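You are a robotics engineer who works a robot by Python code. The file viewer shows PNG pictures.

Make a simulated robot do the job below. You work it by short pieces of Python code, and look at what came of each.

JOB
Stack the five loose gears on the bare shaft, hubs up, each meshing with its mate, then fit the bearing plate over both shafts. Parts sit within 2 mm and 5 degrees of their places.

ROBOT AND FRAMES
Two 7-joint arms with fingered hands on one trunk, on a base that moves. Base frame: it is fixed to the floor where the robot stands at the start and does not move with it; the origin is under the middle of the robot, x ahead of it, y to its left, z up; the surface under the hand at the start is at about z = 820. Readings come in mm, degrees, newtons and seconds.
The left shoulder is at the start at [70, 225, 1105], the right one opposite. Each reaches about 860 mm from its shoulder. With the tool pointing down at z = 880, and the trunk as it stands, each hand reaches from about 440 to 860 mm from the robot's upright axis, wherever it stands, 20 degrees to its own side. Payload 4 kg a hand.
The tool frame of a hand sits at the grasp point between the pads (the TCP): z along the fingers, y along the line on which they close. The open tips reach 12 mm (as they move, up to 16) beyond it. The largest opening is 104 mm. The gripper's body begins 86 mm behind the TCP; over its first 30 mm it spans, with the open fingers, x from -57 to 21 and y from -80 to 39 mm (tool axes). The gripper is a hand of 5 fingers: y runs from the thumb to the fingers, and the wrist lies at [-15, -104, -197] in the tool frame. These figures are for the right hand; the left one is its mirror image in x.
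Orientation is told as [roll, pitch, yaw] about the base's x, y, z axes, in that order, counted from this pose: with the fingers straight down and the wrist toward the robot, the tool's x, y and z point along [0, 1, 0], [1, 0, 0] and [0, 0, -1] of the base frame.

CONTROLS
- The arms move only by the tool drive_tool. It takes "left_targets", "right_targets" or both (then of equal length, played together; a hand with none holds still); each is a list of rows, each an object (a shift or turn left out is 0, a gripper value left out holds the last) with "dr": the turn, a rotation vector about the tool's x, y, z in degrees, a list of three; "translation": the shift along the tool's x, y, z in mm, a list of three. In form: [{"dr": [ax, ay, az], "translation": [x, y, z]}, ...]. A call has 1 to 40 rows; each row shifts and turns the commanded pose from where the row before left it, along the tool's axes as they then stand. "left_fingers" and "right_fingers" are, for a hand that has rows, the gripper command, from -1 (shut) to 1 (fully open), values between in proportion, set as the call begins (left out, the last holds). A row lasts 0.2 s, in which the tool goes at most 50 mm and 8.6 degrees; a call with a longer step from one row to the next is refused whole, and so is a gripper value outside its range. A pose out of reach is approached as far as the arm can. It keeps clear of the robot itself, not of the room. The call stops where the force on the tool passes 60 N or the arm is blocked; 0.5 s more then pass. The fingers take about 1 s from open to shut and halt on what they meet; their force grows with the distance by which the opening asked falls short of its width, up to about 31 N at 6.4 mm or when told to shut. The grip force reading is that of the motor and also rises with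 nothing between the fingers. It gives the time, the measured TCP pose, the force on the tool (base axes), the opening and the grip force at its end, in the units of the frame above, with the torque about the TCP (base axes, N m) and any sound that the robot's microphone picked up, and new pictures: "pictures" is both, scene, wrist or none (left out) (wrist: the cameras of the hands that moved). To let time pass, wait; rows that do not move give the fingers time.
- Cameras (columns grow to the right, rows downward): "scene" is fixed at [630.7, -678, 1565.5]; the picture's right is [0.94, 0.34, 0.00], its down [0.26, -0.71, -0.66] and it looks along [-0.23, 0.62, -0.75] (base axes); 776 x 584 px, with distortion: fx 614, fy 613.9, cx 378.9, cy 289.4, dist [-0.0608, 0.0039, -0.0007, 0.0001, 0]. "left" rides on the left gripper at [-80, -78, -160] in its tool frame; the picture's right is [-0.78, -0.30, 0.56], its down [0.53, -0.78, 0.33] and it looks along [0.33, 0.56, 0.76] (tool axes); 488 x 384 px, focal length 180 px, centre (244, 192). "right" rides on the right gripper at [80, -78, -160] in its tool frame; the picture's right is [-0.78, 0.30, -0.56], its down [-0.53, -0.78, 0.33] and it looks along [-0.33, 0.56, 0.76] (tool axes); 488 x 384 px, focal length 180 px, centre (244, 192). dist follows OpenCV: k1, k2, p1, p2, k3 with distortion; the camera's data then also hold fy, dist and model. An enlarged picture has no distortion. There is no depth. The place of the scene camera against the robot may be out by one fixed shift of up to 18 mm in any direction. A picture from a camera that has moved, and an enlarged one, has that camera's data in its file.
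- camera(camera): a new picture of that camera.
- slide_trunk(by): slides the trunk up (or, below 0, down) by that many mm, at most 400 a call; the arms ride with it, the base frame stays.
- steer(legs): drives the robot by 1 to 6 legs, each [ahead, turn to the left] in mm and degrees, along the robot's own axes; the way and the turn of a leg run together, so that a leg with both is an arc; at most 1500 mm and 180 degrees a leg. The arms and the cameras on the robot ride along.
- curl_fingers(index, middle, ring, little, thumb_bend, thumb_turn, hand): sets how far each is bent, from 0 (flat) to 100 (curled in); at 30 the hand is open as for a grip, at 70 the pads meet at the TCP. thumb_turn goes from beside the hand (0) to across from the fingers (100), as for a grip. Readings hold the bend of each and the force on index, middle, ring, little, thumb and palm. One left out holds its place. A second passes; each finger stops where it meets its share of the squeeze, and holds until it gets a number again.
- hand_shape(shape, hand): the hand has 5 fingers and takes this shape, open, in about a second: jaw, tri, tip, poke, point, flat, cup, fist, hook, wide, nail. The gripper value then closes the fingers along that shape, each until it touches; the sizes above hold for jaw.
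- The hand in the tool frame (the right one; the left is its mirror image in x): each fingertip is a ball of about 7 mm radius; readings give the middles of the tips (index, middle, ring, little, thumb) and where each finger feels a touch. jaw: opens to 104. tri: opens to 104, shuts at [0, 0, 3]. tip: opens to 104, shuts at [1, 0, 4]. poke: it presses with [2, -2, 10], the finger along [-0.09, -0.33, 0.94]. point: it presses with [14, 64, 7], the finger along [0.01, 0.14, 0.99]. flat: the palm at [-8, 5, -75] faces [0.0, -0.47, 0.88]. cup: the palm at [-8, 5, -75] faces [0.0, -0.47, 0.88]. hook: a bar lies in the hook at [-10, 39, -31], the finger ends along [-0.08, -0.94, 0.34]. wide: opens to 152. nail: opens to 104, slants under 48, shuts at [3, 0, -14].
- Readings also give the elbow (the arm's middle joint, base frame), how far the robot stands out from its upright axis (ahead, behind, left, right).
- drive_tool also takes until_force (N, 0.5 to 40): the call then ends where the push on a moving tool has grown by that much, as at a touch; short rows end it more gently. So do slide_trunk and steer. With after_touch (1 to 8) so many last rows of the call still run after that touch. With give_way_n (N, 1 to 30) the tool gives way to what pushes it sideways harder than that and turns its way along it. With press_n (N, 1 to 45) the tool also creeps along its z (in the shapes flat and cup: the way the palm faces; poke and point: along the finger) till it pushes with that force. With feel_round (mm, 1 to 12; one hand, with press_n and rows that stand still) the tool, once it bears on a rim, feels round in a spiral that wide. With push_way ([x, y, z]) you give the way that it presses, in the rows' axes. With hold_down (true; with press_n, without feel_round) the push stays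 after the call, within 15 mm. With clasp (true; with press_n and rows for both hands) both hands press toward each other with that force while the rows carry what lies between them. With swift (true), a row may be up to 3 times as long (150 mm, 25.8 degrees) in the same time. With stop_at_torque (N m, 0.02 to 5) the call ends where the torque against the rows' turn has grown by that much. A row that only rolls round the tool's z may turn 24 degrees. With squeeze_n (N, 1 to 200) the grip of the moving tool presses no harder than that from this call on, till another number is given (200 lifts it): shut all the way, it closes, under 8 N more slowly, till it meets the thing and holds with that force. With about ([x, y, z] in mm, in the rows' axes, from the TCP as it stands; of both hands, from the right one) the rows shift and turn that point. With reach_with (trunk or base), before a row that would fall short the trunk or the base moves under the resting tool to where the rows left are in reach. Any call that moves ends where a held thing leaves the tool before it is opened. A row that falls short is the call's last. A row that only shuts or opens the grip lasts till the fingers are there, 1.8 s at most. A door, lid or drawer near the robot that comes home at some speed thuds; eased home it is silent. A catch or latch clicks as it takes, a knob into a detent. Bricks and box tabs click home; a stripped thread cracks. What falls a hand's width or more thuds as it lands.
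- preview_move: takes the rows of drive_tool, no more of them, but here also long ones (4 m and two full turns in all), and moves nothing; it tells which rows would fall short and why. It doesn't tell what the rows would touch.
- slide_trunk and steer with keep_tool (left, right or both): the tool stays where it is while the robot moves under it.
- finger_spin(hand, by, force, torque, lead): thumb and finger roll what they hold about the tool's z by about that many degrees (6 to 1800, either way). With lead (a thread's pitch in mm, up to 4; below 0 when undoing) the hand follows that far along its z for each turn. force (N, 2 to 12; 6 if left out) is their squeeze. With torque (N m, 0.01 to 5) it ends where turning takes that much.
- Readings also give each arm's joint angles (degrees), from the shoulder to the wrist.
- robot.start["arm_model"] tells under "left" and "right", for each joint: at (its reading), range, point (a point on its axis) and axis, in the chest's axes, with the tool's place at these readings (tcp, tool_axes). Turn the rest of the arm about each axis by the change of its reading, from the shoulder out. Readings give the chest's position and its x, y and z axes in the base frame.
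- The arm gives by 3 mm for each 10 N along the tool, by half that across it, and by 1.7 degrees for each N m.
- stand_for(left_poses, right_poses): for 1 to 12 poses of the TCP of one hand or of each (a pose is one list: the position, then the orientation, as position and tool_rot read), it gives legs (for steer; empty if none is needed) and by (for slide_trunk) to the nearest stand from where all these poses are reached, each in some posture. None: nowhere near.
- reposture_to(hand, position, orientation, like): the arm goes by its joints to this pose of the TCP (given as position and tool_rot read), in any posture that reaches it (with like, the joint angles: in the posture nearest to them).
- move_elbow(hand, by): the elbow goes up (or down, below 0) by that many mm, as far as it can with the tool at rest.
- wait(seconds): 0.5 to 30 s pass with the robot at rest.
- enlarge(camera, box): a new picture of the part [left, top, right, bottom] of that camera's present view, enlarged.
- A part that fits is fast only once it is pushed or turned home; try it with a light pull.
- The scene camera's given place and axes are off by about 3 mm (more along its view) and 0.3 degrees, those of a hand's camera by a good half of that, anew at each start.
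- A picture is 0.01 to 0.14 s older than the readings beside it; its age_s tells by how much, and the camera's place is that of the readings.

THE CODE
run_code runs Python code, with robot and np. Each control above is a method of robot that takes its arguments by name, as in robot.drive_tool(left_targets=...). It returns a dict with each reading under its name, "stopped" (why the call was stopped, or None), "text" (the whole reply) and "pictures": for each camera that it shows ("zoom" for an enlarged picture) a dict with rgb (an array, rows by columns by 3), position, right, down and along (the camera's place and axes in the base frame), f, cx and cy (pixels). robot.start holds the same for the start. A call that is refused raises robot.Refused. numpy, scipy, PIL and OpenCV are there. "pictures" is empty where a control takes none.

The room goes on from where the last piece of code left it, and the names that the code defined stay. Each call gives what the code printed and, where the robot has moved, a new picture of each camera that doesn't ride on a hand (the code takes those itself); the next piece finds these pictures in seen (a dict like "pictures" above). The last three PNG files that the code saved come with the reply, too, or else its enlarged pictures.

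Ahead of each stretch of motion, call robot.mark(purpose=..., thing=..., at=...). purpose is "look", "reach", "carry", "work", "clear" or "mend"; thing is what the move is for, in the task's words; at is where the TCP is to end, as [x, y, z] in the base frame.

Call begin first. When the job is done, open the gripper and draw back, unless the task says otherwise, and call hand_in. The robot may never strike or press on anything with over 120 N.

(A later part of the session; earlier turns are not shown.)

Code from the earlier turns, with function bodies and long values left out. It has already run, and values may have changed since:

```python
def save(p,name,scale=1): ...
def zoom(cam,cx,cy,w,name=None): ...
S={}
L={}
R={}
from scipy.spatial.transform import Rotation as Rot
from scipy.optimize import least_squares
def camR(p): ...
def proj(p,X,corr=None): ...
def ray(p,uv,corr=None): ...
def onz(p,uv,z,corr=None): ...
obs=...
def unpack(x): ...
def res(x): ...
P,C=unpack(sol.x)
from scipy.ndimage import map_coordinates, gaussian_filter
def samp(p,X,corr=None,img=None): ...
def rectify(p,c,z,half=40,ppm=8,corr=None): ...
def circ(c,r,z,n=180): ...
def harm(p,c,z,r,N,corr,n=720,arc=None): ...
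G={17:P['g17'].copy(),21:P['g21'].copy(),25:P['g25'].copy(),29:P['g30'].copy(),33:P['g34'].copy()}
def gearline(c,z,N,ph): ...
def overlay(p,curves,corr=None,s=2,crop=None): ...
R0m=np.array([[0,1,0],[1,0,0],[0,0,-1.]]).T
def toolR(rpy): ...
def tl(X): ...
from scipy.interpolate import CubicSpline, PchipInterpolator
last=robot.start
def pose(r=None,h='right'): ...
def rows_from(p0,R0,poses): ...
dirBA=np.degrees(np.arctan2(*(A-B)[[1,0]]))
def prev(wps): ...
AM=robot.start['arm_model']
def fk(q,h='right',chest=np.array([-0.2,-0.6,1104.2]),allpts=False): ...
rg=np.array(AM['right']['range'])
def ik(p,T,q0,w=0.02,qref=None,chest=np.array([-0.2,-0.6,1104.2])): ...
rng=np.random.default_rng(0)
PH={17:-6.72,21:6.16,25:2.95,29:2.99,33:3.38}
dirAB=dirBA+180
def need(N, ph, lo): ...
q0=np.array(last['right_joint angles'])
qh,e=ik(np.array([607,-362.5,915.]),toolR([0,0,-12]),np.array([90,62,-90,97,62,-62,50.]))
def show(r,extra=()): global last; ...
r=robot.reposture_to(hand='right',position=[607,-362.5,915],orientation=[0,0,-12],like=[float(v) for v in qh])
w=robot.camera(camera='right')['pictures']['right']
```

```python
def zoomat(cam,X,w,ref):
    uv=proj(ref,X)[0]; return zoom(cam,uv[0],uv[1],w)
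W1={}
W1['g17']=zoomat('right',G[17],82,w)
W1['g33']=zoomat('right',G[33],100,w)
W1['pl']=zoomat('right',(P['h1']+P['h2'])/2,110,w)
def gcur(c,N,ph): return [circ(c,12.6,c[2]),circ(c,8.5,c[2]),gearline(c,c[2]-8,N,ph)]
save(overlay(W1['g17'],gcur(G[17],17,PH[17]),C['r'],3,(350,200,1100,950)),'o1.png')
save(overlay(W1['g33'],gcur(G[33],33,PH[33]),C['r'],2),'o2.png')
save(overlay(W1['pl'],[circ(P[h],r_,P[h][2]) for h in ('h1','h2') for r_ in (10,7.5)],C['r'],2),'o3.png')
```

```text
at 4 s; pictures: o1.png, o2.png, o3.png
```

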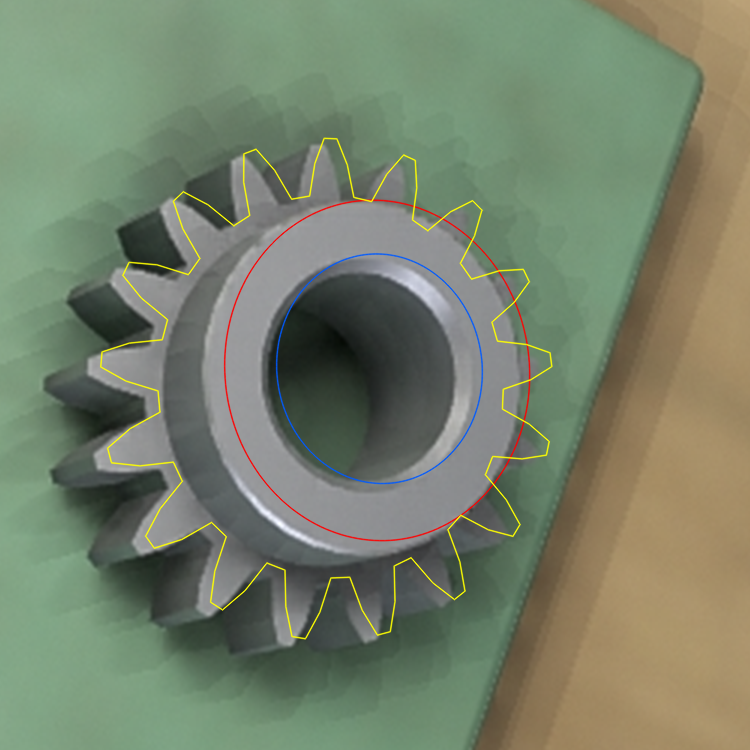

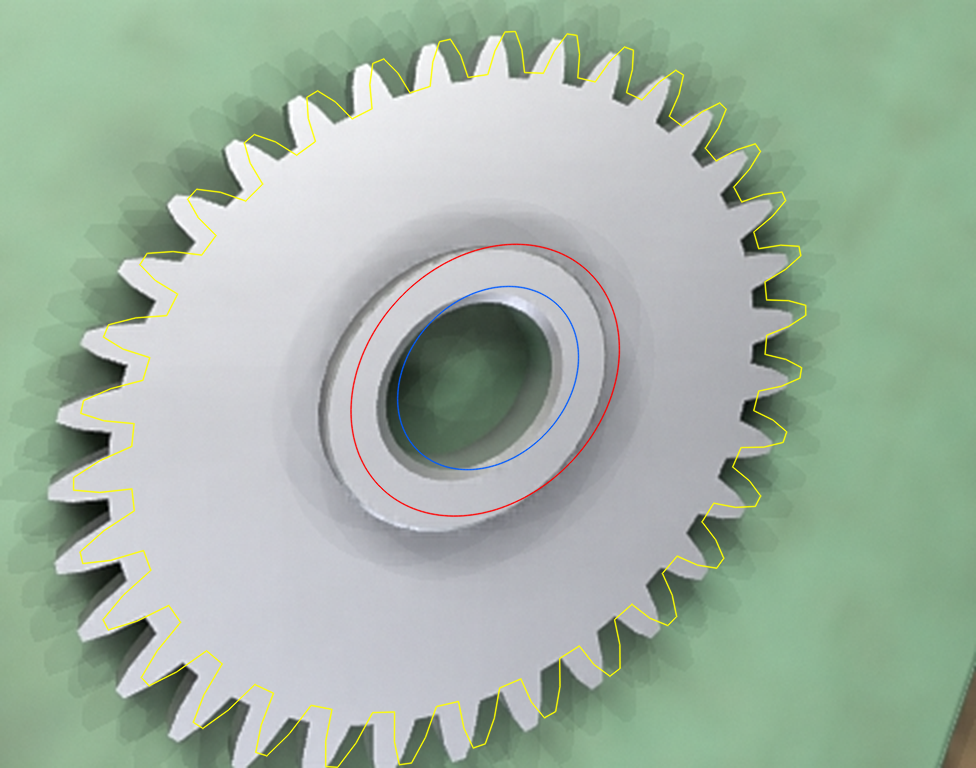

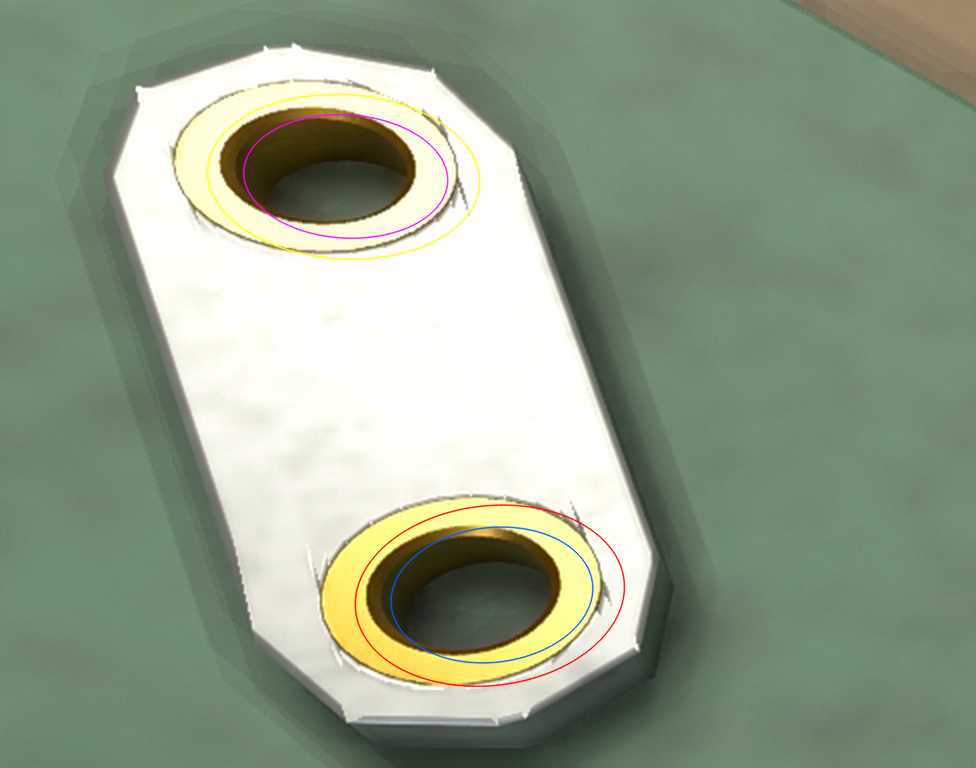

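```python
def dense(poly,step=0.4,skip=0.25):
    pts=[];tan=[]
    for a,b in zip(poly,np.roll(poly,-1,0)):
        l=np.linalg.norm(b-a);n=max(1,int((l-2*skip)/step))
        for s in (np.arange(n)+.5)/n:
            pts.append(a+(b-a)*((skip+s*(l-2*skip))/l if l>2*skip else .5));tan.append((b-a)/l)
    return np.array(pts),np.array(tan)
def cmodel(r,z,n=120,c=(0,0)):
    t=np.linspace(0,2*np.pi,n,endpoint=False)
    return np.c_[c[0]+r*np.cos(t),c[1]+r*np.sin(t),np.full(n,z)],np.c_[-np.sin(t),np.cos(t),0*t]
def gmodel(N,hide=None):
    a,ta=dense(gearline((0,0),-8,N,0),0.6)
    b,tb=cmodel(8.5,0); 
    return np.vstack([a,b]),np.vstack([ta,tb])
def place(x,M):  # x: pos(3), yaw, tilt x, tilt y
    Rm=Rot.from_euler('zxy',[x[3],x[4],x[5]],degrees=True).as_matrix()
    return M[0]@Rm.T+x[:3],M[1]@Rm.T
def edges(p,X,T,corr,rad,sig=1.0):
    key=('_g',sig)
    if key not in p: p[key]=gaussian_filter(p['rgb'].astype(float),(sig,sig,0))
    img=p[key]
    uv=proj(p,X,corr);t=proj(p,X+0.05*T,corr)-uv;t/=np.linalg.norm(t,axis=1)[:,None];n=np.c_[t[:,1],-t[:,0]]
    s=np.arange(-rad-.5,rad+.51,.25)
    U=uv[:,None,:]+s[None,:,None]*n[:,None,:]-0.5
    v=np.stack([map_coordinates(img[...,c],[U[...,1],U[...,0]],order=1,mode='nearest') for c in range(3)],-1)
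    g=np.linalg.norm(v[:,4:]-v[:,:-4],axis=-1);s=s[2:-2]
    k=(g*np.exp(-.5*(s/(rad*.9))**2)).argmax(1);gm=g[np.arange(len(k)),k]
    ok=(gm>5)&(k>0)&(k<len(s)-1)&(uv[:,0]>3)&(uv[:,1]>3)&(uv[:,0]<img.shape[1]-3)&(uv[:,1]<img.shape[0]-3)
    return uv+s[k][:,None]*n,n,ok,gm
def fit(views,M,x0,free=(0,1,3),rads=(6,4,3,2,2),mask=None,prior=None):
    x=np.array(x0,float);free=list(free)
    for rad in rads:
        X,T=place(x,M);E=[]
        for p,corr in views:
            e,n,ok,gm=edges(p,X,T,corr,rad)
            if mask is not None: ok&=mask(p,X,corr)
            E.append((e,n,ok,np.minimum(gm/25,1)))
        def f(y):
            xx=x.copy();xx[free]=y;X,_=place(xx,M)
            r=np.concatenate([(((proj(p,X,corr)-e)*n).sum(1)*wt)[ok] for (p,corr),(e,n,ok,wt) in zip(views,E)])
            return r
        s=least_squares(f,x[free],loss='cauchy',f_scale=max(.5,rad/4));x[free]=s.x
    return x,np.median(abs(s.fun)),len(s.fun)
def coarse(p,corr,M,x0,span=3,step=.5,aspan=0,astep=1,mask=None):
    g=gaussian_filter(p['rgb'].astype(float),(1.5,1.5,0))
    gx=np.gradient(g,axis=1);gy=np.gradient(g,axis=0);best=(-1,None)
    for da in np.arange(-aspan,aspan+1e-6,astep):
      for dx in np.arange(-span,span+1e-6,step):
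        for dy in np.arange(-span,span+1e-6,step):
            x=np.array(x0,float)+[dx,dy,0,da,0,0];X,T=place(x,M)
            uv=proj(p,X,corr);t=proj(p,X+.05*T,corr)-uv;t/=np.linalg.norm(t,axis=1)[:,None]
            i=np.clip(uv[:,1].astype(int),0,g.shape[0]-1);j=np.clip(uv[:,0].astype(int),0,g.shape[1]-1)
            v=np.minimum(np.linalg.norm(gx[i,j]*t[:,1:2]-gy[i,j]*t[:,0:1],axis=1),15)
            if mask is not None: v=v*mask(p,X,corr)
            if v.sum()>best[0]: best=(v.sum(),x)
    return best[1]
GM={N:gmodel(N) for N in PH}
HM=cmodel(10.1,0)
OBS=[]  # name, cam, view id, picture, uv
def addgear(N,cam,vid,p,span=2.5):
    x=coarse(p,C[cam],GM[N],[*G[N],PH[N],0,0],span=span)
    x,m,n=fit([(p,C[cam])],GM[N],x,rads=(3,2,2))
    uv=proj(p,x[:3]-[0,0,8],C[cam])[0]; OBS.append((N,cam,vid,p,uv)); print(N,cam,vid,x[:4],round(m,2),n)
def addcirc(name,cam,vid,p,M,span=2.5):
    x=coarse(p,C[cam],M,[*P[name],0,0,0],span=span,step=.25)
    x,m,n=fit([(p,C[cam])],M,x,free=(0,1),rads=(3,2,2))
    OBS.append((name,cam,vid,p,proj(p,x[:3],C[cam])[0])); print(name,cam,vid,x[:3],round(m,2),n)
for N,k in {17:'g16',21:'plate',25:'g35',29:'g28',33:'g35'}.items(): addgear(N,'s',0,S[k],.5)
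for N,k in {17:'g35',33:'g35',21:'plate',29:'g28'}.items(): addgear(N,'l',1,L[k],.5)
for N,k in {17:'g35',33:'g35',21:'plate',25:'g35'}.items(): addgear(N,'r',2,R[k],.5)
addgear(17,'r',3,W1['g17']);addgear(33,'r',3,W1['g33'])
for h in ('h1','h2'):
    addcirc(h,'s',0,S['plate'],HM,.25);addcirc(h,'l',1,L['plate'],HM,.25);addcirc(h,'r',2,R['plate'],HM,.25);addcirc(h,'r',3,W1['pl'],HM,3)
for n,k,p,uv,s in obs:
    if n in ('A','B'): OBS.append((n,k,'slr'.index(k),p,np.array(uv)/s))
def bundle(verbose=True):
    global C,VC
    nm=sorted({o[0] for o in OBS},key=str);vids=sorted({o[2] for o in OBS})
    init={n:(G[n]-[0,0,8] if n in G else P[n]) for n in nm}
    def un(x):
        Q={n:x[3*i:3*i+3] for i,n in enumerate(nm)};o=3*len(nm)
        Cc={k:x[o+6*i:o+6*i+6] for i,k in enumerate('slr')};o+=18
        V={v:x[o+6*i:o+6*i+6] for i,v in enumerate(vids)};return Q,Cc,V
    def f(x):
        Q,Cc,V=un(x);r=[]
        for n,k,v,p,uv in OBS: r+=list((proj(p,Q[n],Cc[k]+V[v])[0]-uv)/0.5)
        r+=list(Cc['s'][:3]/10)+list(Cc['s'][3:]/0.25)
        for k in 'lr': r+=list(Cc[k][:3]/1.5)+list(Cc[k][3:]/0.2)
        for v in vids: r+=list(V[v][:3]/(0.3 if v else .01))+list(V[v][3:]/(0.05 if v else .001))
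        zs=np.array([Q[n][2] for n in G]);r+=list((zs-zs.mean())/0.1)
        r+=[(Q['h1'][2]-Q['h2'][2])/.1,(Q['A'][2]-Q['B'][2])/.1,(np.linalg.norm(Q['A']-Q['B'])-50)/.1,(np.linalg.norm(Q['h1']-Q['h2'])-50)/.1]
        return np.array(r)
    s=least_squares(f,np.r_[np.concatenate([init[n] for n in nm]),C['s'],C['l'],C['r'],np.zeros(6*len(vids))])
    Q,C,VC=un(s.x)
    for n in nm:
        if n in G: G[n]=Q[n]+[0,0,8]
        else: P[n]=Q[n].copy()
    if verbose: print(G);print({k:P[k] for k in ('A','B','h1','h2')});print(C);print(VC);print(np.abs(s.fun).max(),np.sqrt((s.fun**2).mean()))
bundle()
```

```text
17 s 0 [ 607.05 -364.84  850.21   -6.73] 0.25 310
21 s 0 [658.8  -42.81 849.84   6.1 ] 0.16 391
25 s 0 [ 440.41 -271.95  849.04    2.91] 0.19 431
29 s 0 [530.05  36.27 850.6    2.96] 0.16 472
33 s 0 [ 537.89 -305.16  849.94    3.28] 0.23 542
17 l 1 [ 607.25 -365.    850.21   -6.69] 0.14 243
33 l 1 [ 538.04 -305.52  849.94    3.35] 0.04 382
21 l 1 [658.86 -42.9  849.84   6.26] 0.25 393
29 l 1 [529.97  36.29 850.6    3.03] 0.24 497
17 r 2 [ 606.71 -365.02  850.21   -6.73] 0.24 306
33 r 2 [ 537.74 -305.34  849.94    3.25] 0.23 549
21 r 2 [658.96 -43.01 849.84   5.99] 0.23 384
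25 r 2 [ 440.74 -272.42  849.04    2.84] 0.2 445
17 r 3 [ 606.3  -363.99  850.21   -6.81] 0.18 275
33 r 3 [ 536.79 -303.86  849.94    3.16] 0.26 529
h1 s 0 [ 597.24 -200.66  844.33] 0.52 120
h1 l 1 [ 597.19 -200.36  844.33] 0.45 120
h1 r 2 [ 596.27 -200.98  844.33] 0.42 115
h1 r 3 [ 596.75 -198.35  844.33] 0.23 120
h2 s 0 [ 636.04 -169.23  844.22] 0.46 120
h2 l 1 [ 635.87 -169.49  844.22] 0.09 83
h2 r 2 [ 635.64 -169.74  844.22] 0.52 120
h2 r 3 [ 636.25 -166.59  844.22] 0.63 120
{17: array([ 607.63, -362.97,  852.09]), 21: array([658.75, -41.76, 852.09]), 25: array([ 441.88, -271.38,  852.09]), 29: array([530.21,  37.48, 852.09]), 33: array([ 538.67, -303.75,  852.09])}
{'A': array([ 514.59, -145.58,  948.68]), 'B': array([523.27, -96.33, 948.7 ]), 'h1': array([ 597.49, -199.22,  845.97]), 'h2': array([ 636.28, -167.77,  846.  ])}
{'s': array([  4.42, -15.1 ,  -5.72,  -0.27,  -0.06,   0.29]), 'l': array([ 0.66, -0.65,  0.86,  0.03,  0.29, -0.02]), 'r': array([-0.12, -0.62, -0.47, -0.19, -0.04,  0.13])}
{0: array([ 0., -0., -0., -0., -0.,  0.]), 1: array([ 0.03, -0.03,  0.03,  0.  ,  0.02, -0.  ]), 2: array([-0.09, -0.13, -0.22, -0.02,  0.02, -0.02]), 3: array([ 0.08,  0.1 ,  0.2 ,  0.01, -0.03,  0.03])}
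1.652637573208949 0.4940249289609627
at 4 s; pictures: none, as the robot has not moved
```

```python
def path(wps,vmax=45,wmax=7.5,nmin=3,start=None):
    p0,Rr=start or pose()
    pts=[p0]+[np.array(w[0],float) for w in wps]
    Rs=[Rr]+[w[1] if np.ndim(w[1])==2 else toolR([0,0,w[1]] if np.ndim(w[1])==0 else w[1]) for w in wps]
    pts=np.array(pts);rv=np.array([Rot.from_matrix(Q@Rr.T).as_rotvec() for Q in Rs])
    d=np.maximum(np.linalg.norm(np.diff(pts,axis=0),axis=1)/vmax,np.degrees(np.linalg.norm(np.diff(rv,axis=0),axis=1))/wmax)+1e-4
    s=np.r_[0,np.cumsum(d)];sp=PchipInterpolator(s,np.c_[pts,rv])
    n=max(nmin,int(np.ceil(s[-1]*1.2)))
    while True:
        u=np.arange(1,n+1)/n; u=0.25*u+0.75*(0.5-0.5*np.cos(np.pi*u))
        Y=sp(u*s[-1]);poses=[(y[:3],Rot.from_rotvec(y[3:]).as_matrix()@Rr) for y in Y]
        rows=rows_from(p0,Rr,poses)
        if max(np.linalg.norm(r['translation']) for r in rows)<=vmax+2 and max(np.linalg.norm(r['dr']) for r in rows)<=wmax+.5: return rows,poses
        n+=1
def go(wps,fingers=None,vmax=45,wmax=7.5,nmin=3,tail=0,**kw):
    rows,_=path(wps,vmax,wmax,nmin)
    rows+=[{'translation':[0,0,0]}]*tail
    if fingers is not None: kw['right_fingers']=fingers
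    r=robot.drive_tool(right_targets=rows,**kw);show(r);return r
def fv(wd): return 2*wd/103-1
r=go([([G[17][0],G[17][1],869],-12)],fingers=fv(40),vmax=20,nmin=5)
w=robot.camera(camera='right')['pictures']['right']
Wz=zoomat('right',G[17],100,w)
save(overlay(Wz,gcur(G[17],17,PH[17]),C['r'],2),'o1.png')
Sz=zoom('scene',450,490,130,'s.png')
```

```text
t 5.4 stopped None
  position [609.6, -363.4, 869.0]
  tool_rot [0.1, -0.1, -11.9]
  force [-0.1, 0.2, -0.9]
  wrist_torque [-0.02, 0.02, -0.01]
  width 35.6
  grasp_force 0.0
  finger forces [0.0, 0.0, 0.1, 0.0, 0.0, 0.0]
  fingertips [[7.5, 22.2, 4.1], [-8.1, 23.3, 2.7], [-25.1, -7.3, -56.0], [-36.0, -7.3, -63.3], [1.0, -21.9, 1.7]]
  joint angles [83.3, 63.4, -87.9, 97.0, 57.4, -62.0, 54.0]
  > right joints allow a turn about the tool's z of: [140.0, -130.0]
at 6 s; pictures: scene, o1.png, s.png
```

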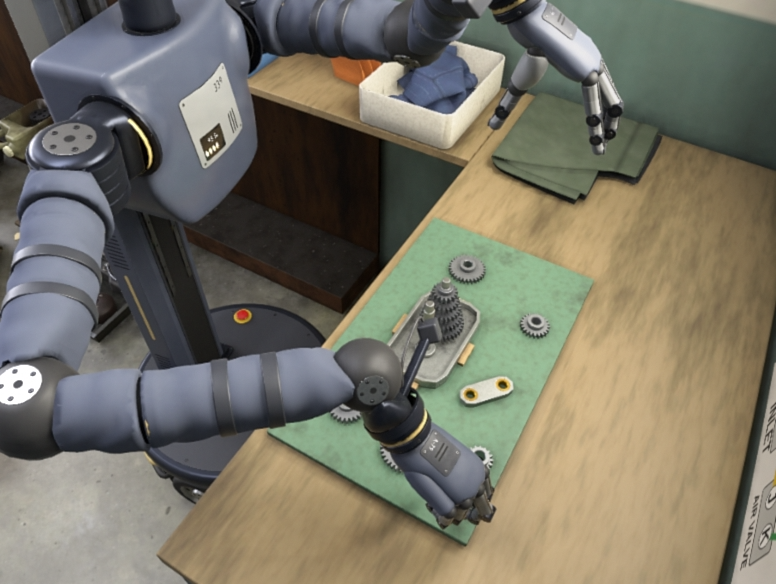

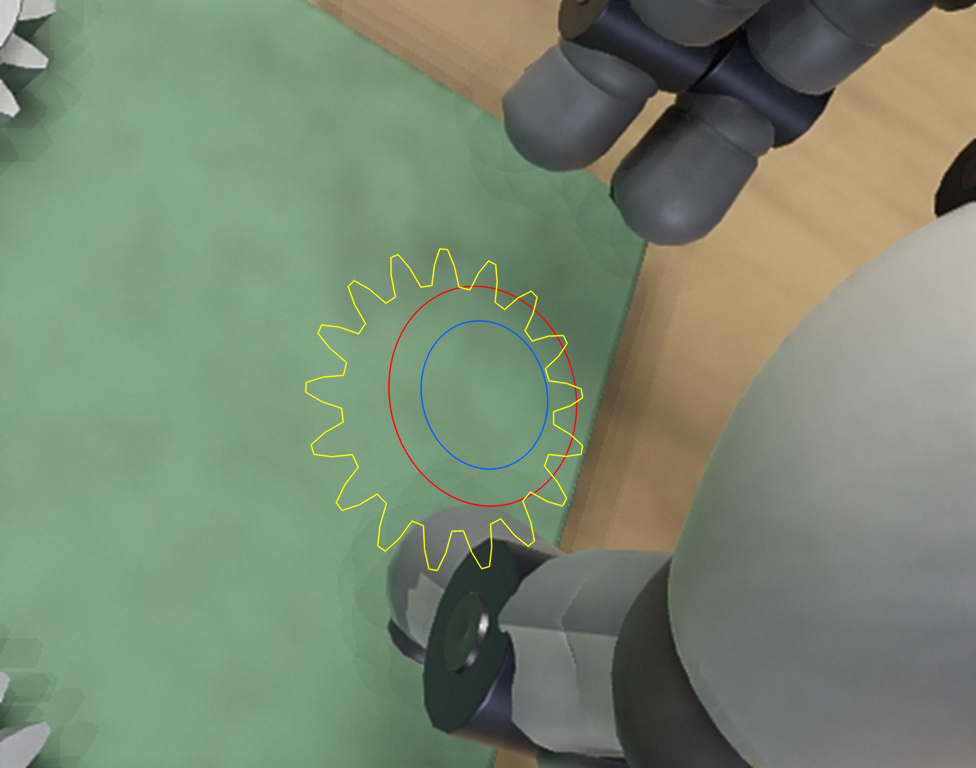

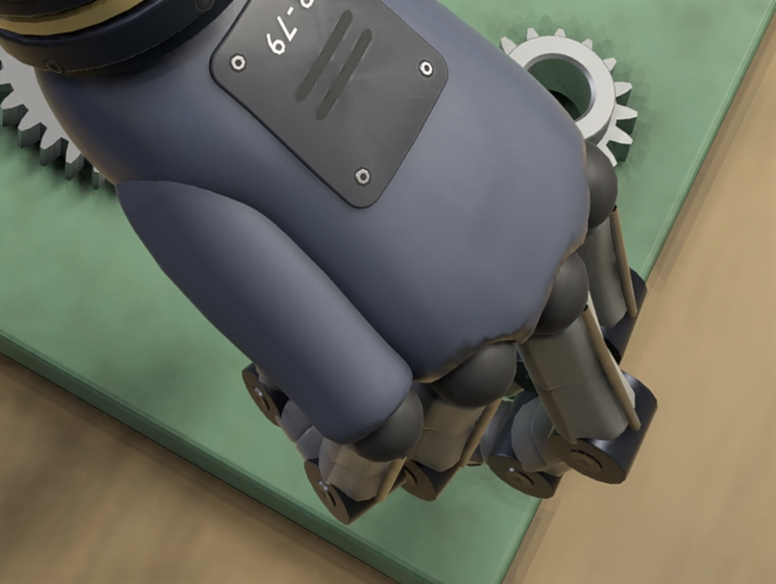

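```python
print(r['text'])
save(w,'w.png',2)
c0=onz(Sz,(562,85),852.1,C['s']);print(c0)
Wz=zoomat('right',c0,110,w);save(Wz,'o1.png',2)
Lw=robot.camera(camera='left')['pictures']['left'];save(Lw,'l.png',2)
```

```text
time: 5.4
left_position: [608.2, -53.2, 1181.3]
left_tool_rot: [0.0, 0.1, 0.0]
left_force: [0.0, 0.3, 0.0]
left_wrist_torque: [0.02, -0.03, 0.02]
left_width: 103.8
left_grasp_force: 0.0
left_shape: jaw
left_bend: [30.0, 30.0, 30.0, 30.0, 30.0, 97.0]
left_finger forces: [0.0, 0.0, 0.1, 0.0, 0.0, 0.0]
left_fingertips: [[-6.1, 58.2, 2.9], [11.3, 59.8, 4.2], [28.3, 59.5, 0.6], [42.5, 57.0, -19.1], [-0.6, -59.0, 1.5]]
left_joint angles: [97.8, -10.3, -39.7, 59.1, 32.0, -112.1, 43.0]
left_elbow: [386.2, 152.0, 1164.9]
right_position: [609.6, -363.4, 869.0]
right_tool_rot: [0.1, -0.1, -11.9]
right_force: [-0.1, 0.2, -0.9]
right_wrist_torque: [-0.02, 0.02, -0.01]
right_width: 35.6
right_grasp_force: 0.0
right_shape: tri
right_bend: [58.0, 57.0, 96.0, 97.0, 58.0, 100.0]
right_finger forces: [0.0, 0.0, 0.1, 0.0, 0.0, 0.0]
right_fingertips: [[7.5, 22.2, 4.1], [-8.1, 23.3, 2.7], [-25.1, -7.3, -56.0], [-36.0, -7.3, -63.3], [1.0, -21.9, 1.7]]
right_joint angles: [83.3, 63.4, -87.9, 97.0, 57.4, -62.0, 54.0]
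right_elbow: [235.1, -511.9, 1087.8]
right joints allow a turn about the tool's z of: [140.0, -130.0]
trunk travel left (down, up): [-600.0, 340.0]
robot x, y, heading: [-3.7, 0.7, -0.1]
stands out: [685.0, 270.0, 308.0, 579.0]
chest position: [0.9, -0.9, 1106.4]
chest axes: [[1.0, 0.0, -0.0003], [0.0, 1.0, 0.0002], [0.0003, -0.0002, 1.0]]
[ 633.04 -286.87  852.1 ]
at 6 s; pictures: w.png, o1.png, l.png
```

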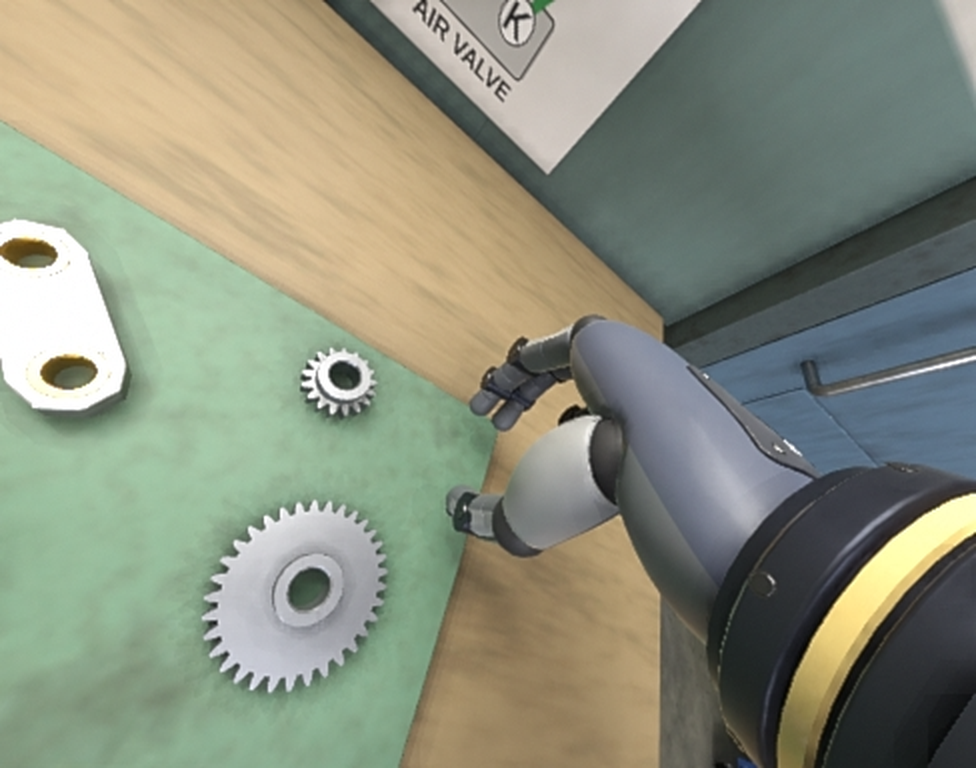

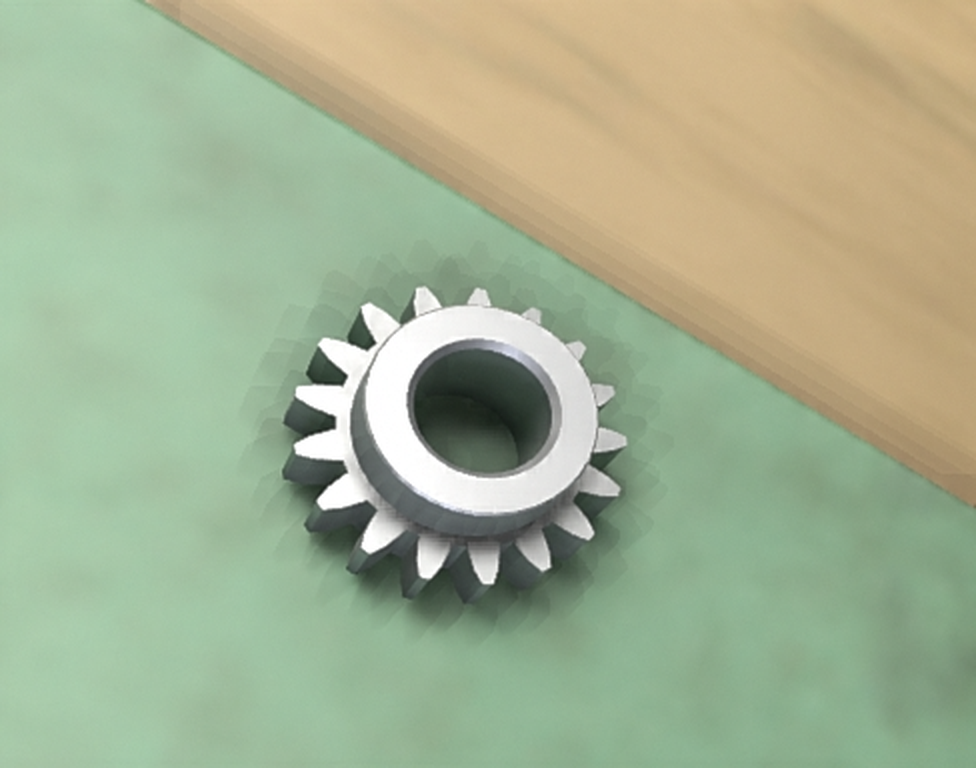

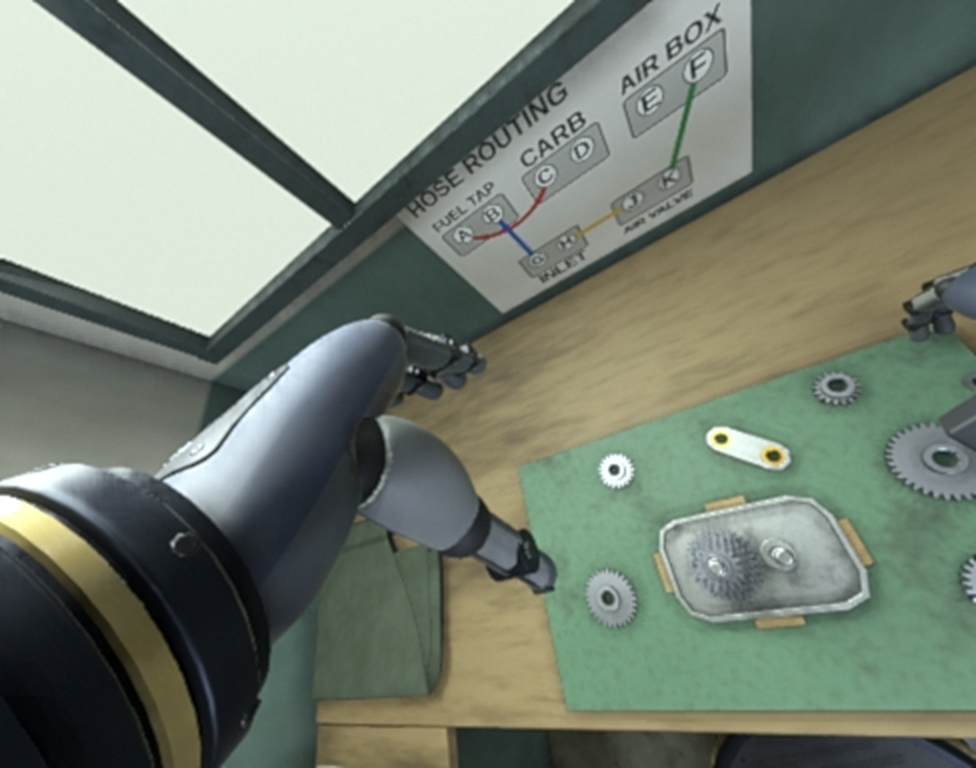

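```python
x=coarse(Wz,C['r'],GM[17],[*c0,0,0,0],span=1.5,aspan=11,astep=1.5)
x,m,n=fit([(Wz,C['r'])],GM[17],x,rads=(4,3,2,2));print(x,m,n)
Lz=zoomat('left',x[:3],82,Lw)
print(fit([(Lz,C['l'])],GM[17],x,rads=(4,3,2,2)))
print(fit([(Wz,C['r']),(Lz,C['l']),(Sz,C['s'])],GM[17],x,free=(0,1,2,3),rads=(3,2,2)))
G[17]=x[:3].copy();PH[17]=x[3]
OBS[:]=[o for o in OBS]  # old sightings of this gear stay as calibration points only
for i,o in enumerate(OBS):
    if o[0]==17: OBS[i]=('old17',)+o[1:]
P['old17']=np.array([607.63,-362.97,844.09])
print(need(17,PH[17],-180/17))
# fingertip balls seen by the hand camera against their readings
def tipsW(r=None):
    r=r or last;p,T=pose(r);return p+np.array(r['right_fingertips'])@T.T
def ballcur(p,c,rad=7):
    d=c-np.array(p['position']);d/=np.linalg.norm(d);u=np.cross(d,[0,0,1.]);u/=np.linalg.norm(u);v=np.cross(d,u)
    t=np.linspace(0,2*np.pi,60)[:,None];return c+rad*(np.cos(t)*u+np.sin(t)*v)
Tz=zoomat('right',pose()[0],82,w)
save(overlay(Tz,[ballcur(Tz,c) for c in tipsW()[[0,1,4]]],C['r'],2),'o1.png')
```

```text
[ 631.59 -287.13  852.1    -7.41    0.      0.  ] 0.25100151938950366 306
(array([ 632.35, -288.12,  852.1 ,   -7.45,    0.  ,    0.  ]), np.float64(0.021170259312560898), 304)
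(array([ 632.22, -287.3 ,  850.68,   -7.42,    0.  ,    0.  ]), np.float64(0.2116990761905478), 648)
2.584232313276564
at 6 s; pictures: o1.png
```

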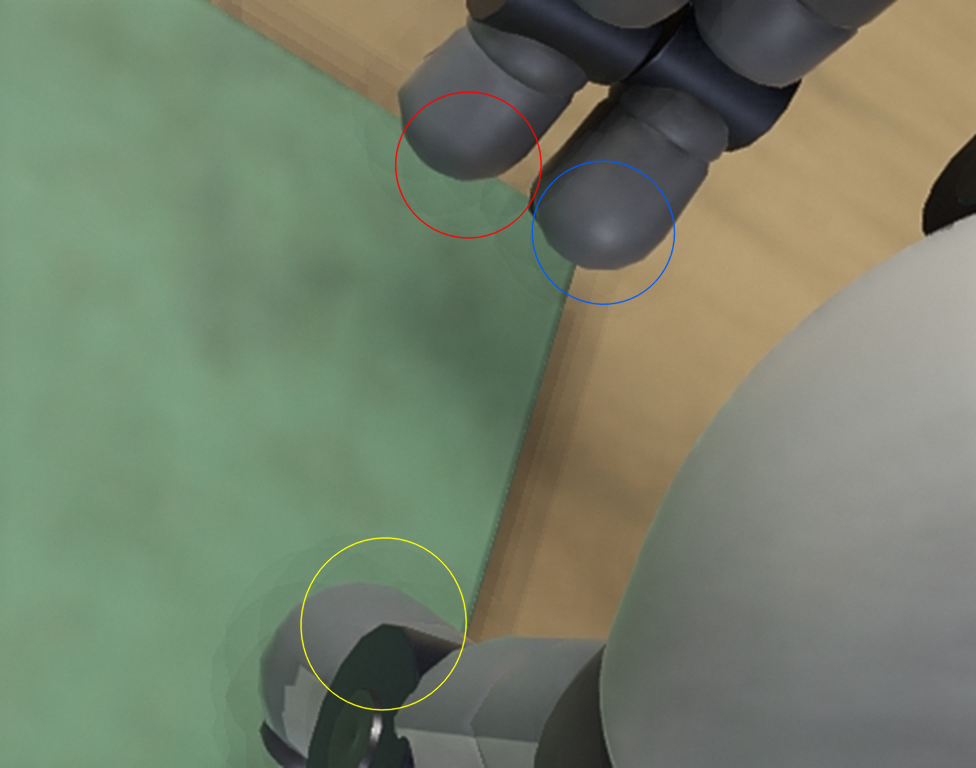

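```python
addgear(17,'r',4,Wz,.5);addgear(17,'l',5,Lz,1);addgear(17,'s',0,Sz,1)
addgear(33,'r',4,zoomat('right',G[33],110,w),1.5)
pz=zoomat('right',P['h1'],82,w);addcirc('h1','r',4,pz,HM,2)
bundle()
def Rt(yaw,ax=0,ay=0): return toolR([0,0,yaw])@Rot.from_rotvec(np.radians([ax,ay,0])).as_matrix()
T17=Rt(-12.6,-2,2)
print(np.array(last['right_fingertips'])[[0,1,4]]@T17.T)
```

```text
17 r 4 [ 631.59 -287.13  852.1    -7.41] 0.25 306
17 l 5 [ 632.36 -288.12  852.1    -7.44] 0.15 306
17 s 0 [ 632.22 -288.09  852.1    -7.46] 0.19 155
33 r 4 [ 538.64 -302.8   852.09    3.5 ] 0.48 421
h1 r 4 [ 596.78 -199.09  845.97] 0.29 120
{17: array([ 632.21, -287.64,  851.28]), 21: array([658.56, -41.11, 851.28]), 25: array([ 441.53, -271.06,  851.29]), 29: array([529.81,  38.15, 851.29]), 33: array([ 538.5 , -303.44,  851.29])}
{'A': array([ 514.37, -145.2 ,  948.28]), 'B': array([523.01, -95.94, 948.3 ]), 'h1': array([ 597.3 , -198.77,  845.17]), 'h2': array([ 636.13, -167.28,  845.23])}
{'s': array([  4.99, -15.54,  -6.08,  -0.24,  -0.  ,   0.3 ]), 'l': array([ 0.67, -0.43,  1.06,  0.08,  0.32, -0.02]), 'r': array([ 0.13, -0.84, -0.45, -0.13,  0.03,  0.15])}
{0: array([ 0., -0., -0., -0., -0.,  0.]), 1: array([ 0.04, -0.04,  0.03,  0.  ,  0.02,  0.  ]), 2: array([-0.13, -0.12, -0.22, -0.03,  0.03, -0.01]), 3: array([-0.39,  0.23,  0.5 ,  0.01, -0.  ,  0.05]), 4: array([ 0.53, -0.14, -0.3 ,  0.01, -0.02, -0.03]), 5: array([-0.01,  0.02,  0.01,  0.  ,  0.  , -0.  ])}
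1.7699482145514682 0.5578668658168536
[[ 23.45   2.57  -3.06]
 [ 21.07 -12.92  -2.17]
 [-21.07   5.81  -2.43]]
at 6 s; pictures: 062_zoom.png, 063_zoom.png
```

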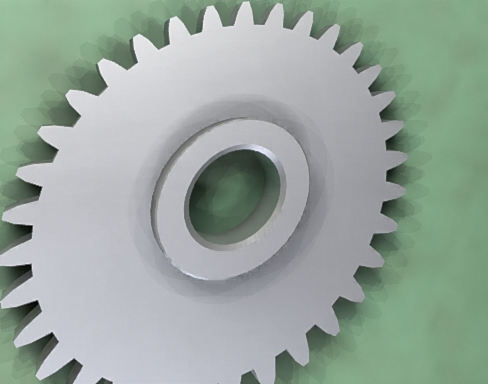

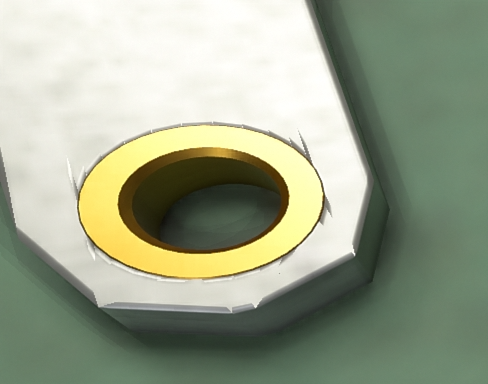

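```python
robot.mark(purpose='reach',thing='smallest loose gear (17 teeth), at its new place',at=[632,-287.6,853])
g=G[17]
r=go([([g[0]-8,g[1]-25,873],Rt(-12.4,-1.5,1.5)),([g[0]-0.5,g[1],865],T17)],vmax=30,nmin=5)
def look(X,wd=100):
    global w
    w=robot.camera(camera='right')['pictures']['right']
    return zoomat('right',X,wd,w)
Wz=look(g)
x,m,n=fit([(Wz,C['r'])],GM[17],coarse(Wz,C['r'],GM[17],[*g,PH[17],0,0],span=2),rads=(3,2,2));print(x,m,n)
p,T=pose();print('gear in tool',T.T@(x[:3]-p));print(tipsW()[[0,1,4]]-x[:3])
save(overlay(Wz,gcur(x,17,x[3])+[ballcur(Wz,c) for c in tipsW()[[0,1,4]]],C['r'],2),'o1.png')
```

```text
t 7.0 stopped None
  position [630.2, -287.6, 864.2]
  tool_rot [1.8, -1.7, -12.5]
  force [-1.5, -0.3, 0.1]
  wrist_torque [-0.02, -0.04, 0.01]
  width 40.5
  grasp_force 0.0
  finger forces [0.0, 0.0, 0.0, 0.0, 0.1, 0.1]
  fingertips [[8.3, 26.8, 4.6], [-7.3, 27.8, 3.7], [-25.1, -7.3, -56.0], [-35.4, -8.0, -62.0], [0.1, -28.5, 3.3]]
  joint angles [81.5, 54.1, -86.6, 97.2, 51.2, -65.7, 64.5]
  > right joints allow a turn about the tool's z of: [140.0, -130.0]
[ 634.56 -288.62  851.28   -7.31    0.      0.  ] 0.152113298652703 256
gear in tool [-0.46  4.09 13.04]
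[[ 23.74   3.43   9.38]
 [ 21.33 -12.03   9.82]
 [-32.04   7.36   8.78]]
at 7 s; pictures: scene, o1.png
```

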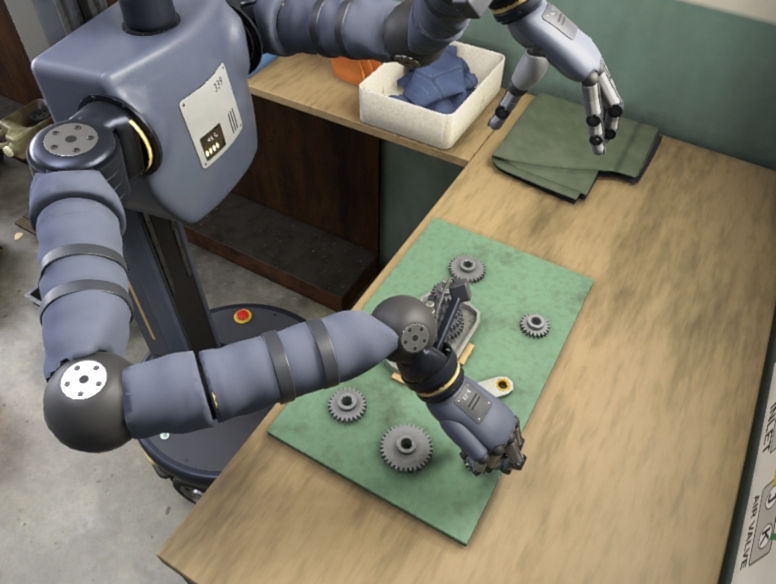

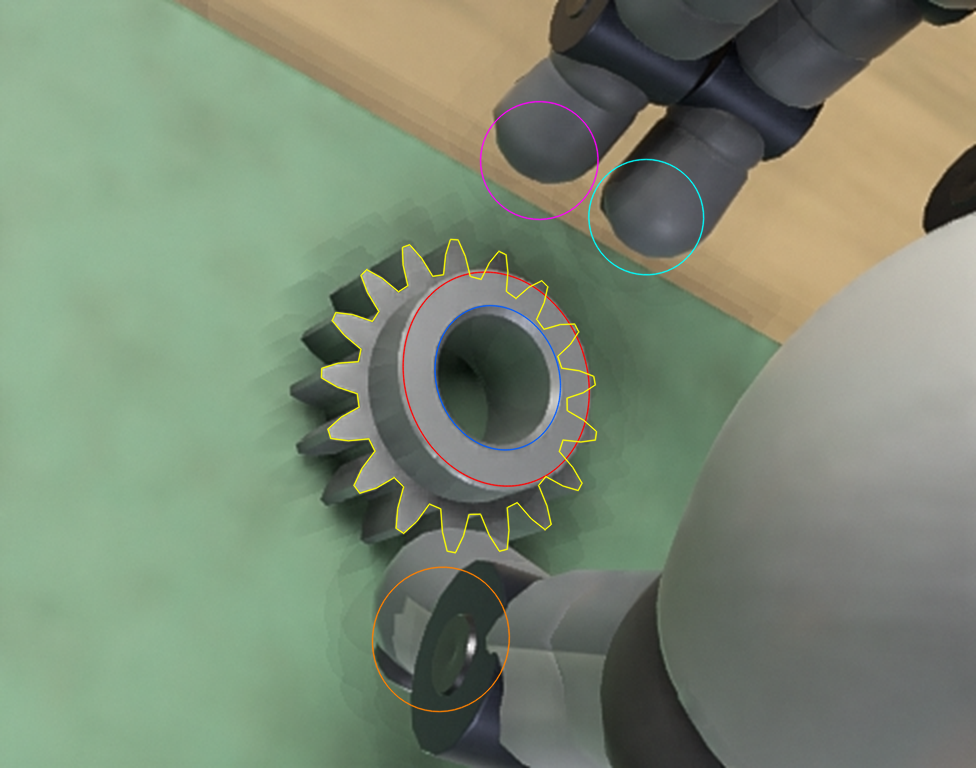

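```python
rc=robot.camera(camera='right');print(rc.keys());print(rc['text'])
w2=rc['pictures']['right']
for q in (w,Wz,w2): print(q['position'],q['age_s'],T.T@(q['position']-p),(camR(q)@T).round(3).tolist())
p_,T_=pose(robot.start);q=robot.start['pictures']['right'];print(T_.T@(q['position']-p_),(camR(q)@T_).round(3).tolist())
```

```text
dict_keys(['stopped', 'text', 'taken', 'pictures'])
taken
[ 567.7 -195.3 1026.5] 0.022 [  81.72  -76.15 -162.14] [[-0.777, 0.294, -0.556], [-0.533, -0.778, 0.332], [-0.335, 0.554, 0.762]]
[ 567.7 -195.3 1026.5] 0.022 [  81.72  -76.15 -162.14] [[-0.777, 0.294, -0.556], [-0.533, -0.778, 0.332], [-0.335, 0.554, 0.762]]
[ 567.7 -195.3 1026.5] 0.022 [  81.72  -76.15 -162.14] [[-0.777, 0.294, -0.556], [-0.533, -0.778, 0.332], [-0.335, 0.554, 0.762]]
[  79.7  -76.5 -159.6] [[-0.776, 0.296, -0.557], [-0.535, -0.776, 0.333], [-0.334, 0.556, 0.761]]
at 7 s; pictures: none, as the robot has not moved
```

```python
q=robot.start['pictures']['right'];p_,T_=pose(robot.start)
CAMp=T_.T@(q['position']-p_);CAMR=camR(q)@T_
def pose_cam(q):
    T=camR(q).T@CAMR; return np.array(q['position'])-T@CAMp,T
def rpy(T): return Rot.from_matrix(T@R0m.T).as_euler('xyz',degrees=True)
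for q in (R['box'],W1['g17'],Tz,Wz):
    a,b=pose_cam(q);print(a,rpy(b))
pv=robot.preview_move(right_targets=[{'translation':[0,0,0]}]);print(pv['text'],pv.keys());print(tipsW())
Lw=robot.camera(camera='left')['pictures']['left'];print(Lw['position'])
pc,Tc=pose_cam(Wz)
tw=pc+np.array(last['right_fingertips'])@Tc.T
Sz=zoomat('scene',pc,130,seen['scene'])
save(overlay(Wz,[ballcur(Wz,c) for c in tw[[0,1,4]]],C['r'],2),'o1.png')
save(overlay(Sz,gcur(G[17],17,PH[17])+[ballcur(Sz,c) for c in tw[[0,1,4]]],C['s'],1.5),'o2.png')
```

```text
[ 402.  -416.3 1137.8] [0. 0. 0.]
[ 606.69 -361.32  914.61] [  0.04   0.03 -12.07]
[ 608.05 -361.55  868.8 ] [ -0.05  -0.02 -12.03]
[ 630.42 -285.88  866.69] [  1.81  -1.62 -12.67]
every row is in reach
right fingertips at the last pose, as now bent (base frame): [[659.0, -286.0, 863.0], [655.0, -301.0, 862.0], [616.0, -312.0, 920.0], [612.0, -323.0, 926.0], [603.0, -281.0, 862.0]] dict_keys(['stopped', 'text', 'every row is in reach', 'right fingertips at the last pose, as now bent (base frame)', 'pictures'])
[[ 658.31 -285.19  860.66]
 [ 655.89 -300.65  861.1 ]
 [ 615.67 -311.88  919.14]
 [ 612.55 -321.92  924.79]
 [ 602.53 -281.26  860.06]]
[ 530.5 -133.2 1342.8]
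at 7 s; pictures: scene, o1.png, o2.png
```

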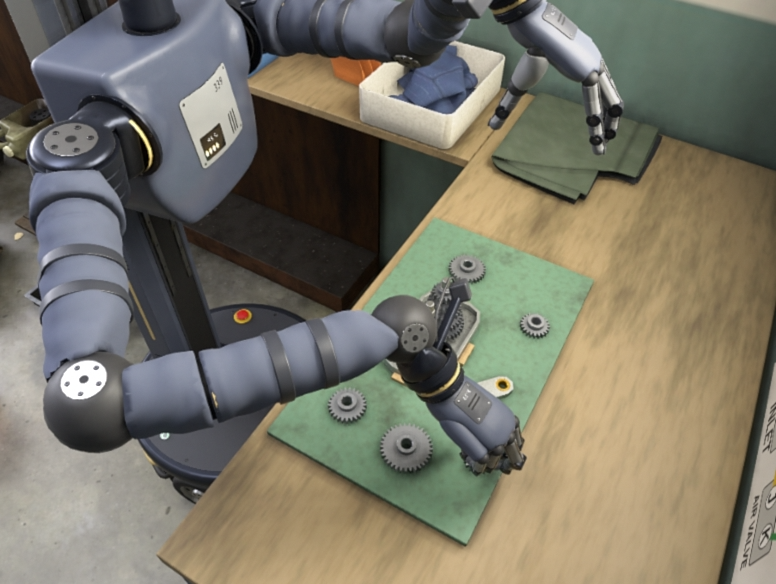

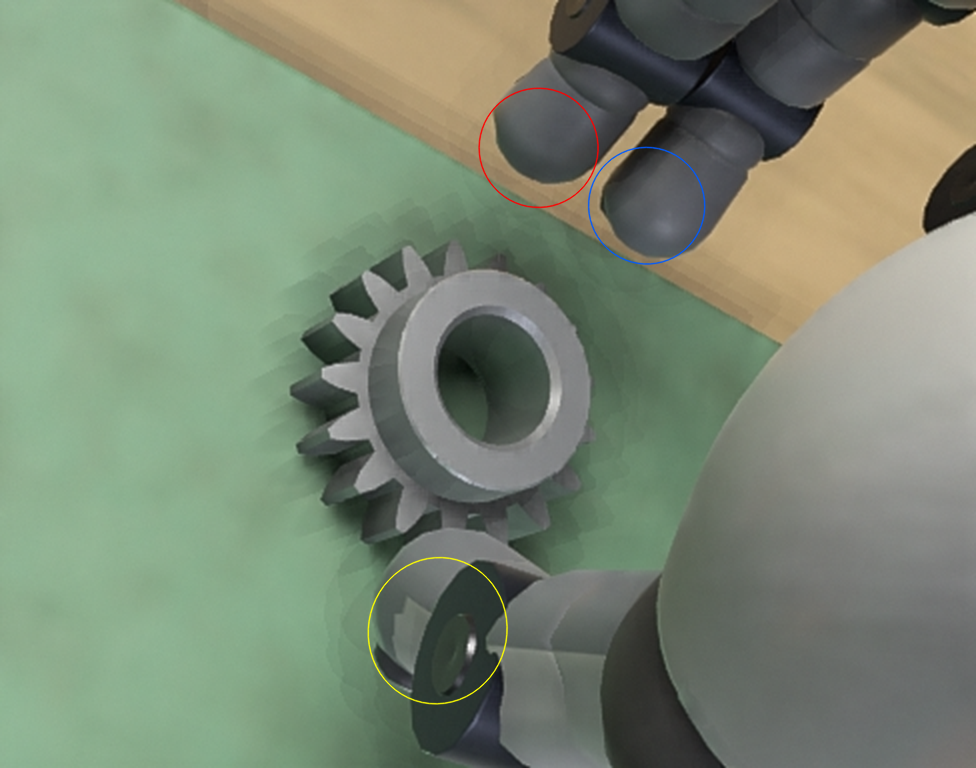

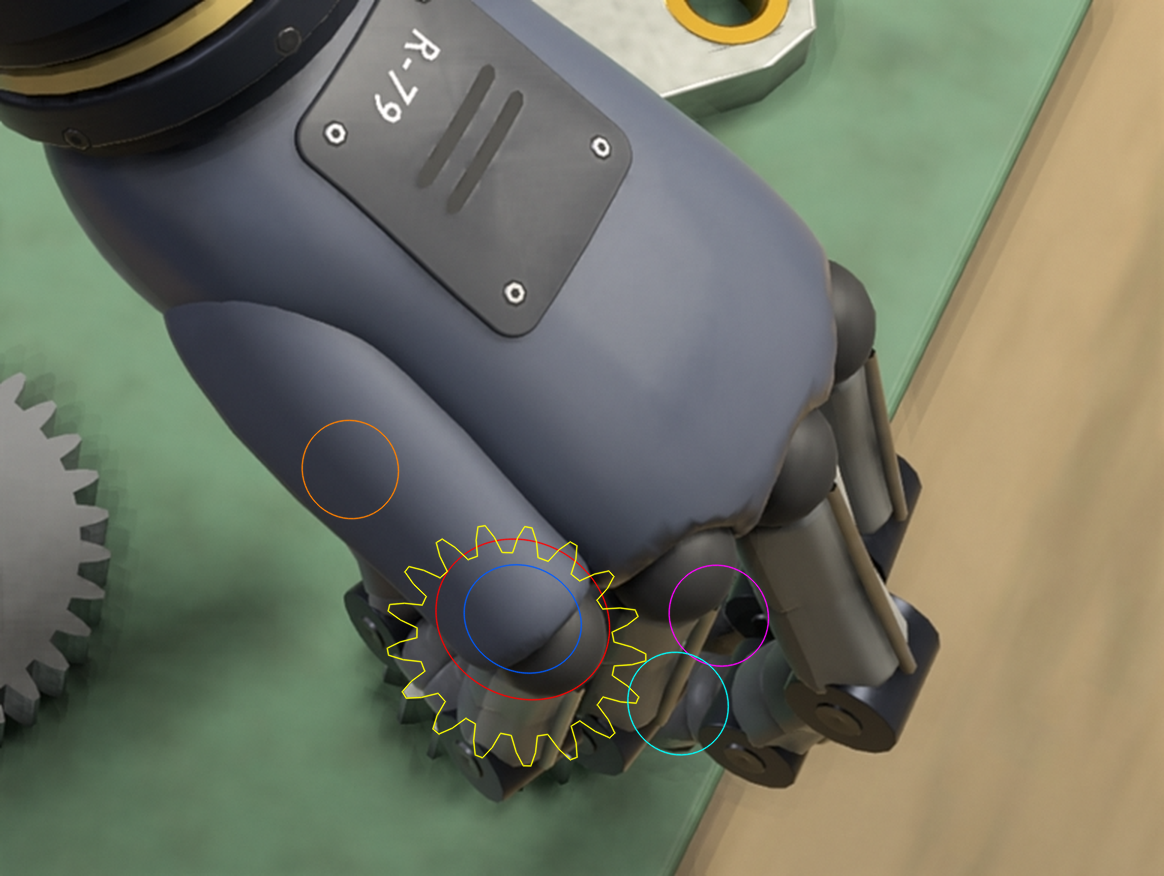

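```python
def locate(items,corr0=None,sp=1.5,sr=0.2,verbose=True):
    """items: (picture, model, x6); the hand camera's correction that brings them all to fit"""
    c0=C['r'] if corr0 is None else corr0;pts=[]
    for p,M,x0,ref,free in items:
        x=coarse(p,c0,M,x0,span=3,step=.5);x,m,n=fit([(p,c0)],M,x,free=free,rads=(4,3,2,2))
        pts.append((p,np.array(x0[:3])+ref,proj(p,x[:3]+ref,c0)[0]))
        if verbose: print('  off',x[:4]-np.array(x0[:4]),round(m,2),n)
    def f(d): return np.r_[np.concatenate([(proj(p,X,c0+d)[0]-uv)/.7 for p,X,uv in pts]),d[:3]/sp,d[3:]/sr]
    s=least_squares(f,np.zeros(6))
    if verbose: print('  corr',camR(pts[0][0]).T@s.x[:3],s.x[3:],'res',s.fun[:-6])
    return c0+s.x
def gitem(N,wd=100): return (zoomat('right',G[N],wd,w),GM[N],[*G[N],PH[N],0,0],np.array([0,0,-8.]),(0,1,3))
def hitem(h,wd=82): return (zoomat('right',P[h],wd,w),HM,[*P[h],0,0,0],np.zeros(3),(0,1))
def true_pose(q,corr):
    # TCP pose that goes with the located camera (C['r'] is the mount's own error)
    d=corr-C['r'];Rm=camR(q);c=np.array(q['position'])+Rm.T@d[:3];Rm=Rot.from_rotvec(np.radians(d[3:])).as_matrix()@Rm
    T=Rm.T@CAMR;return c-T@CAMp,T
cc=locate([gitem(17),gitem(33,120),hitem('h1'),hitem('h2')])
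a,b=true_pose(w,cc);print(a,rpy(b))
save(w,'w.png',2)
```

```text
off [ 2.38 -0.98  0.    0.16] 0.19 255
  off [ 1.34 -1.2   0.    0.04] 0.18 530
  off [ 2.02 -0.12  0.    0.  ] 0.27 118
  off [2.45 0.   0.   0.  ] 0.25 120
  corr [-1.69 -0.17 -1.58] [-0.02  0.11  0.02] res [ 0.45  0.57 -0.48 -0.31  0.7  -0.12 -0.74  0.07]
[ 628.76 -285.73  864.94] [  1.89  -1.58 -12.6 ]
at 7 s; pictures: w.png
```

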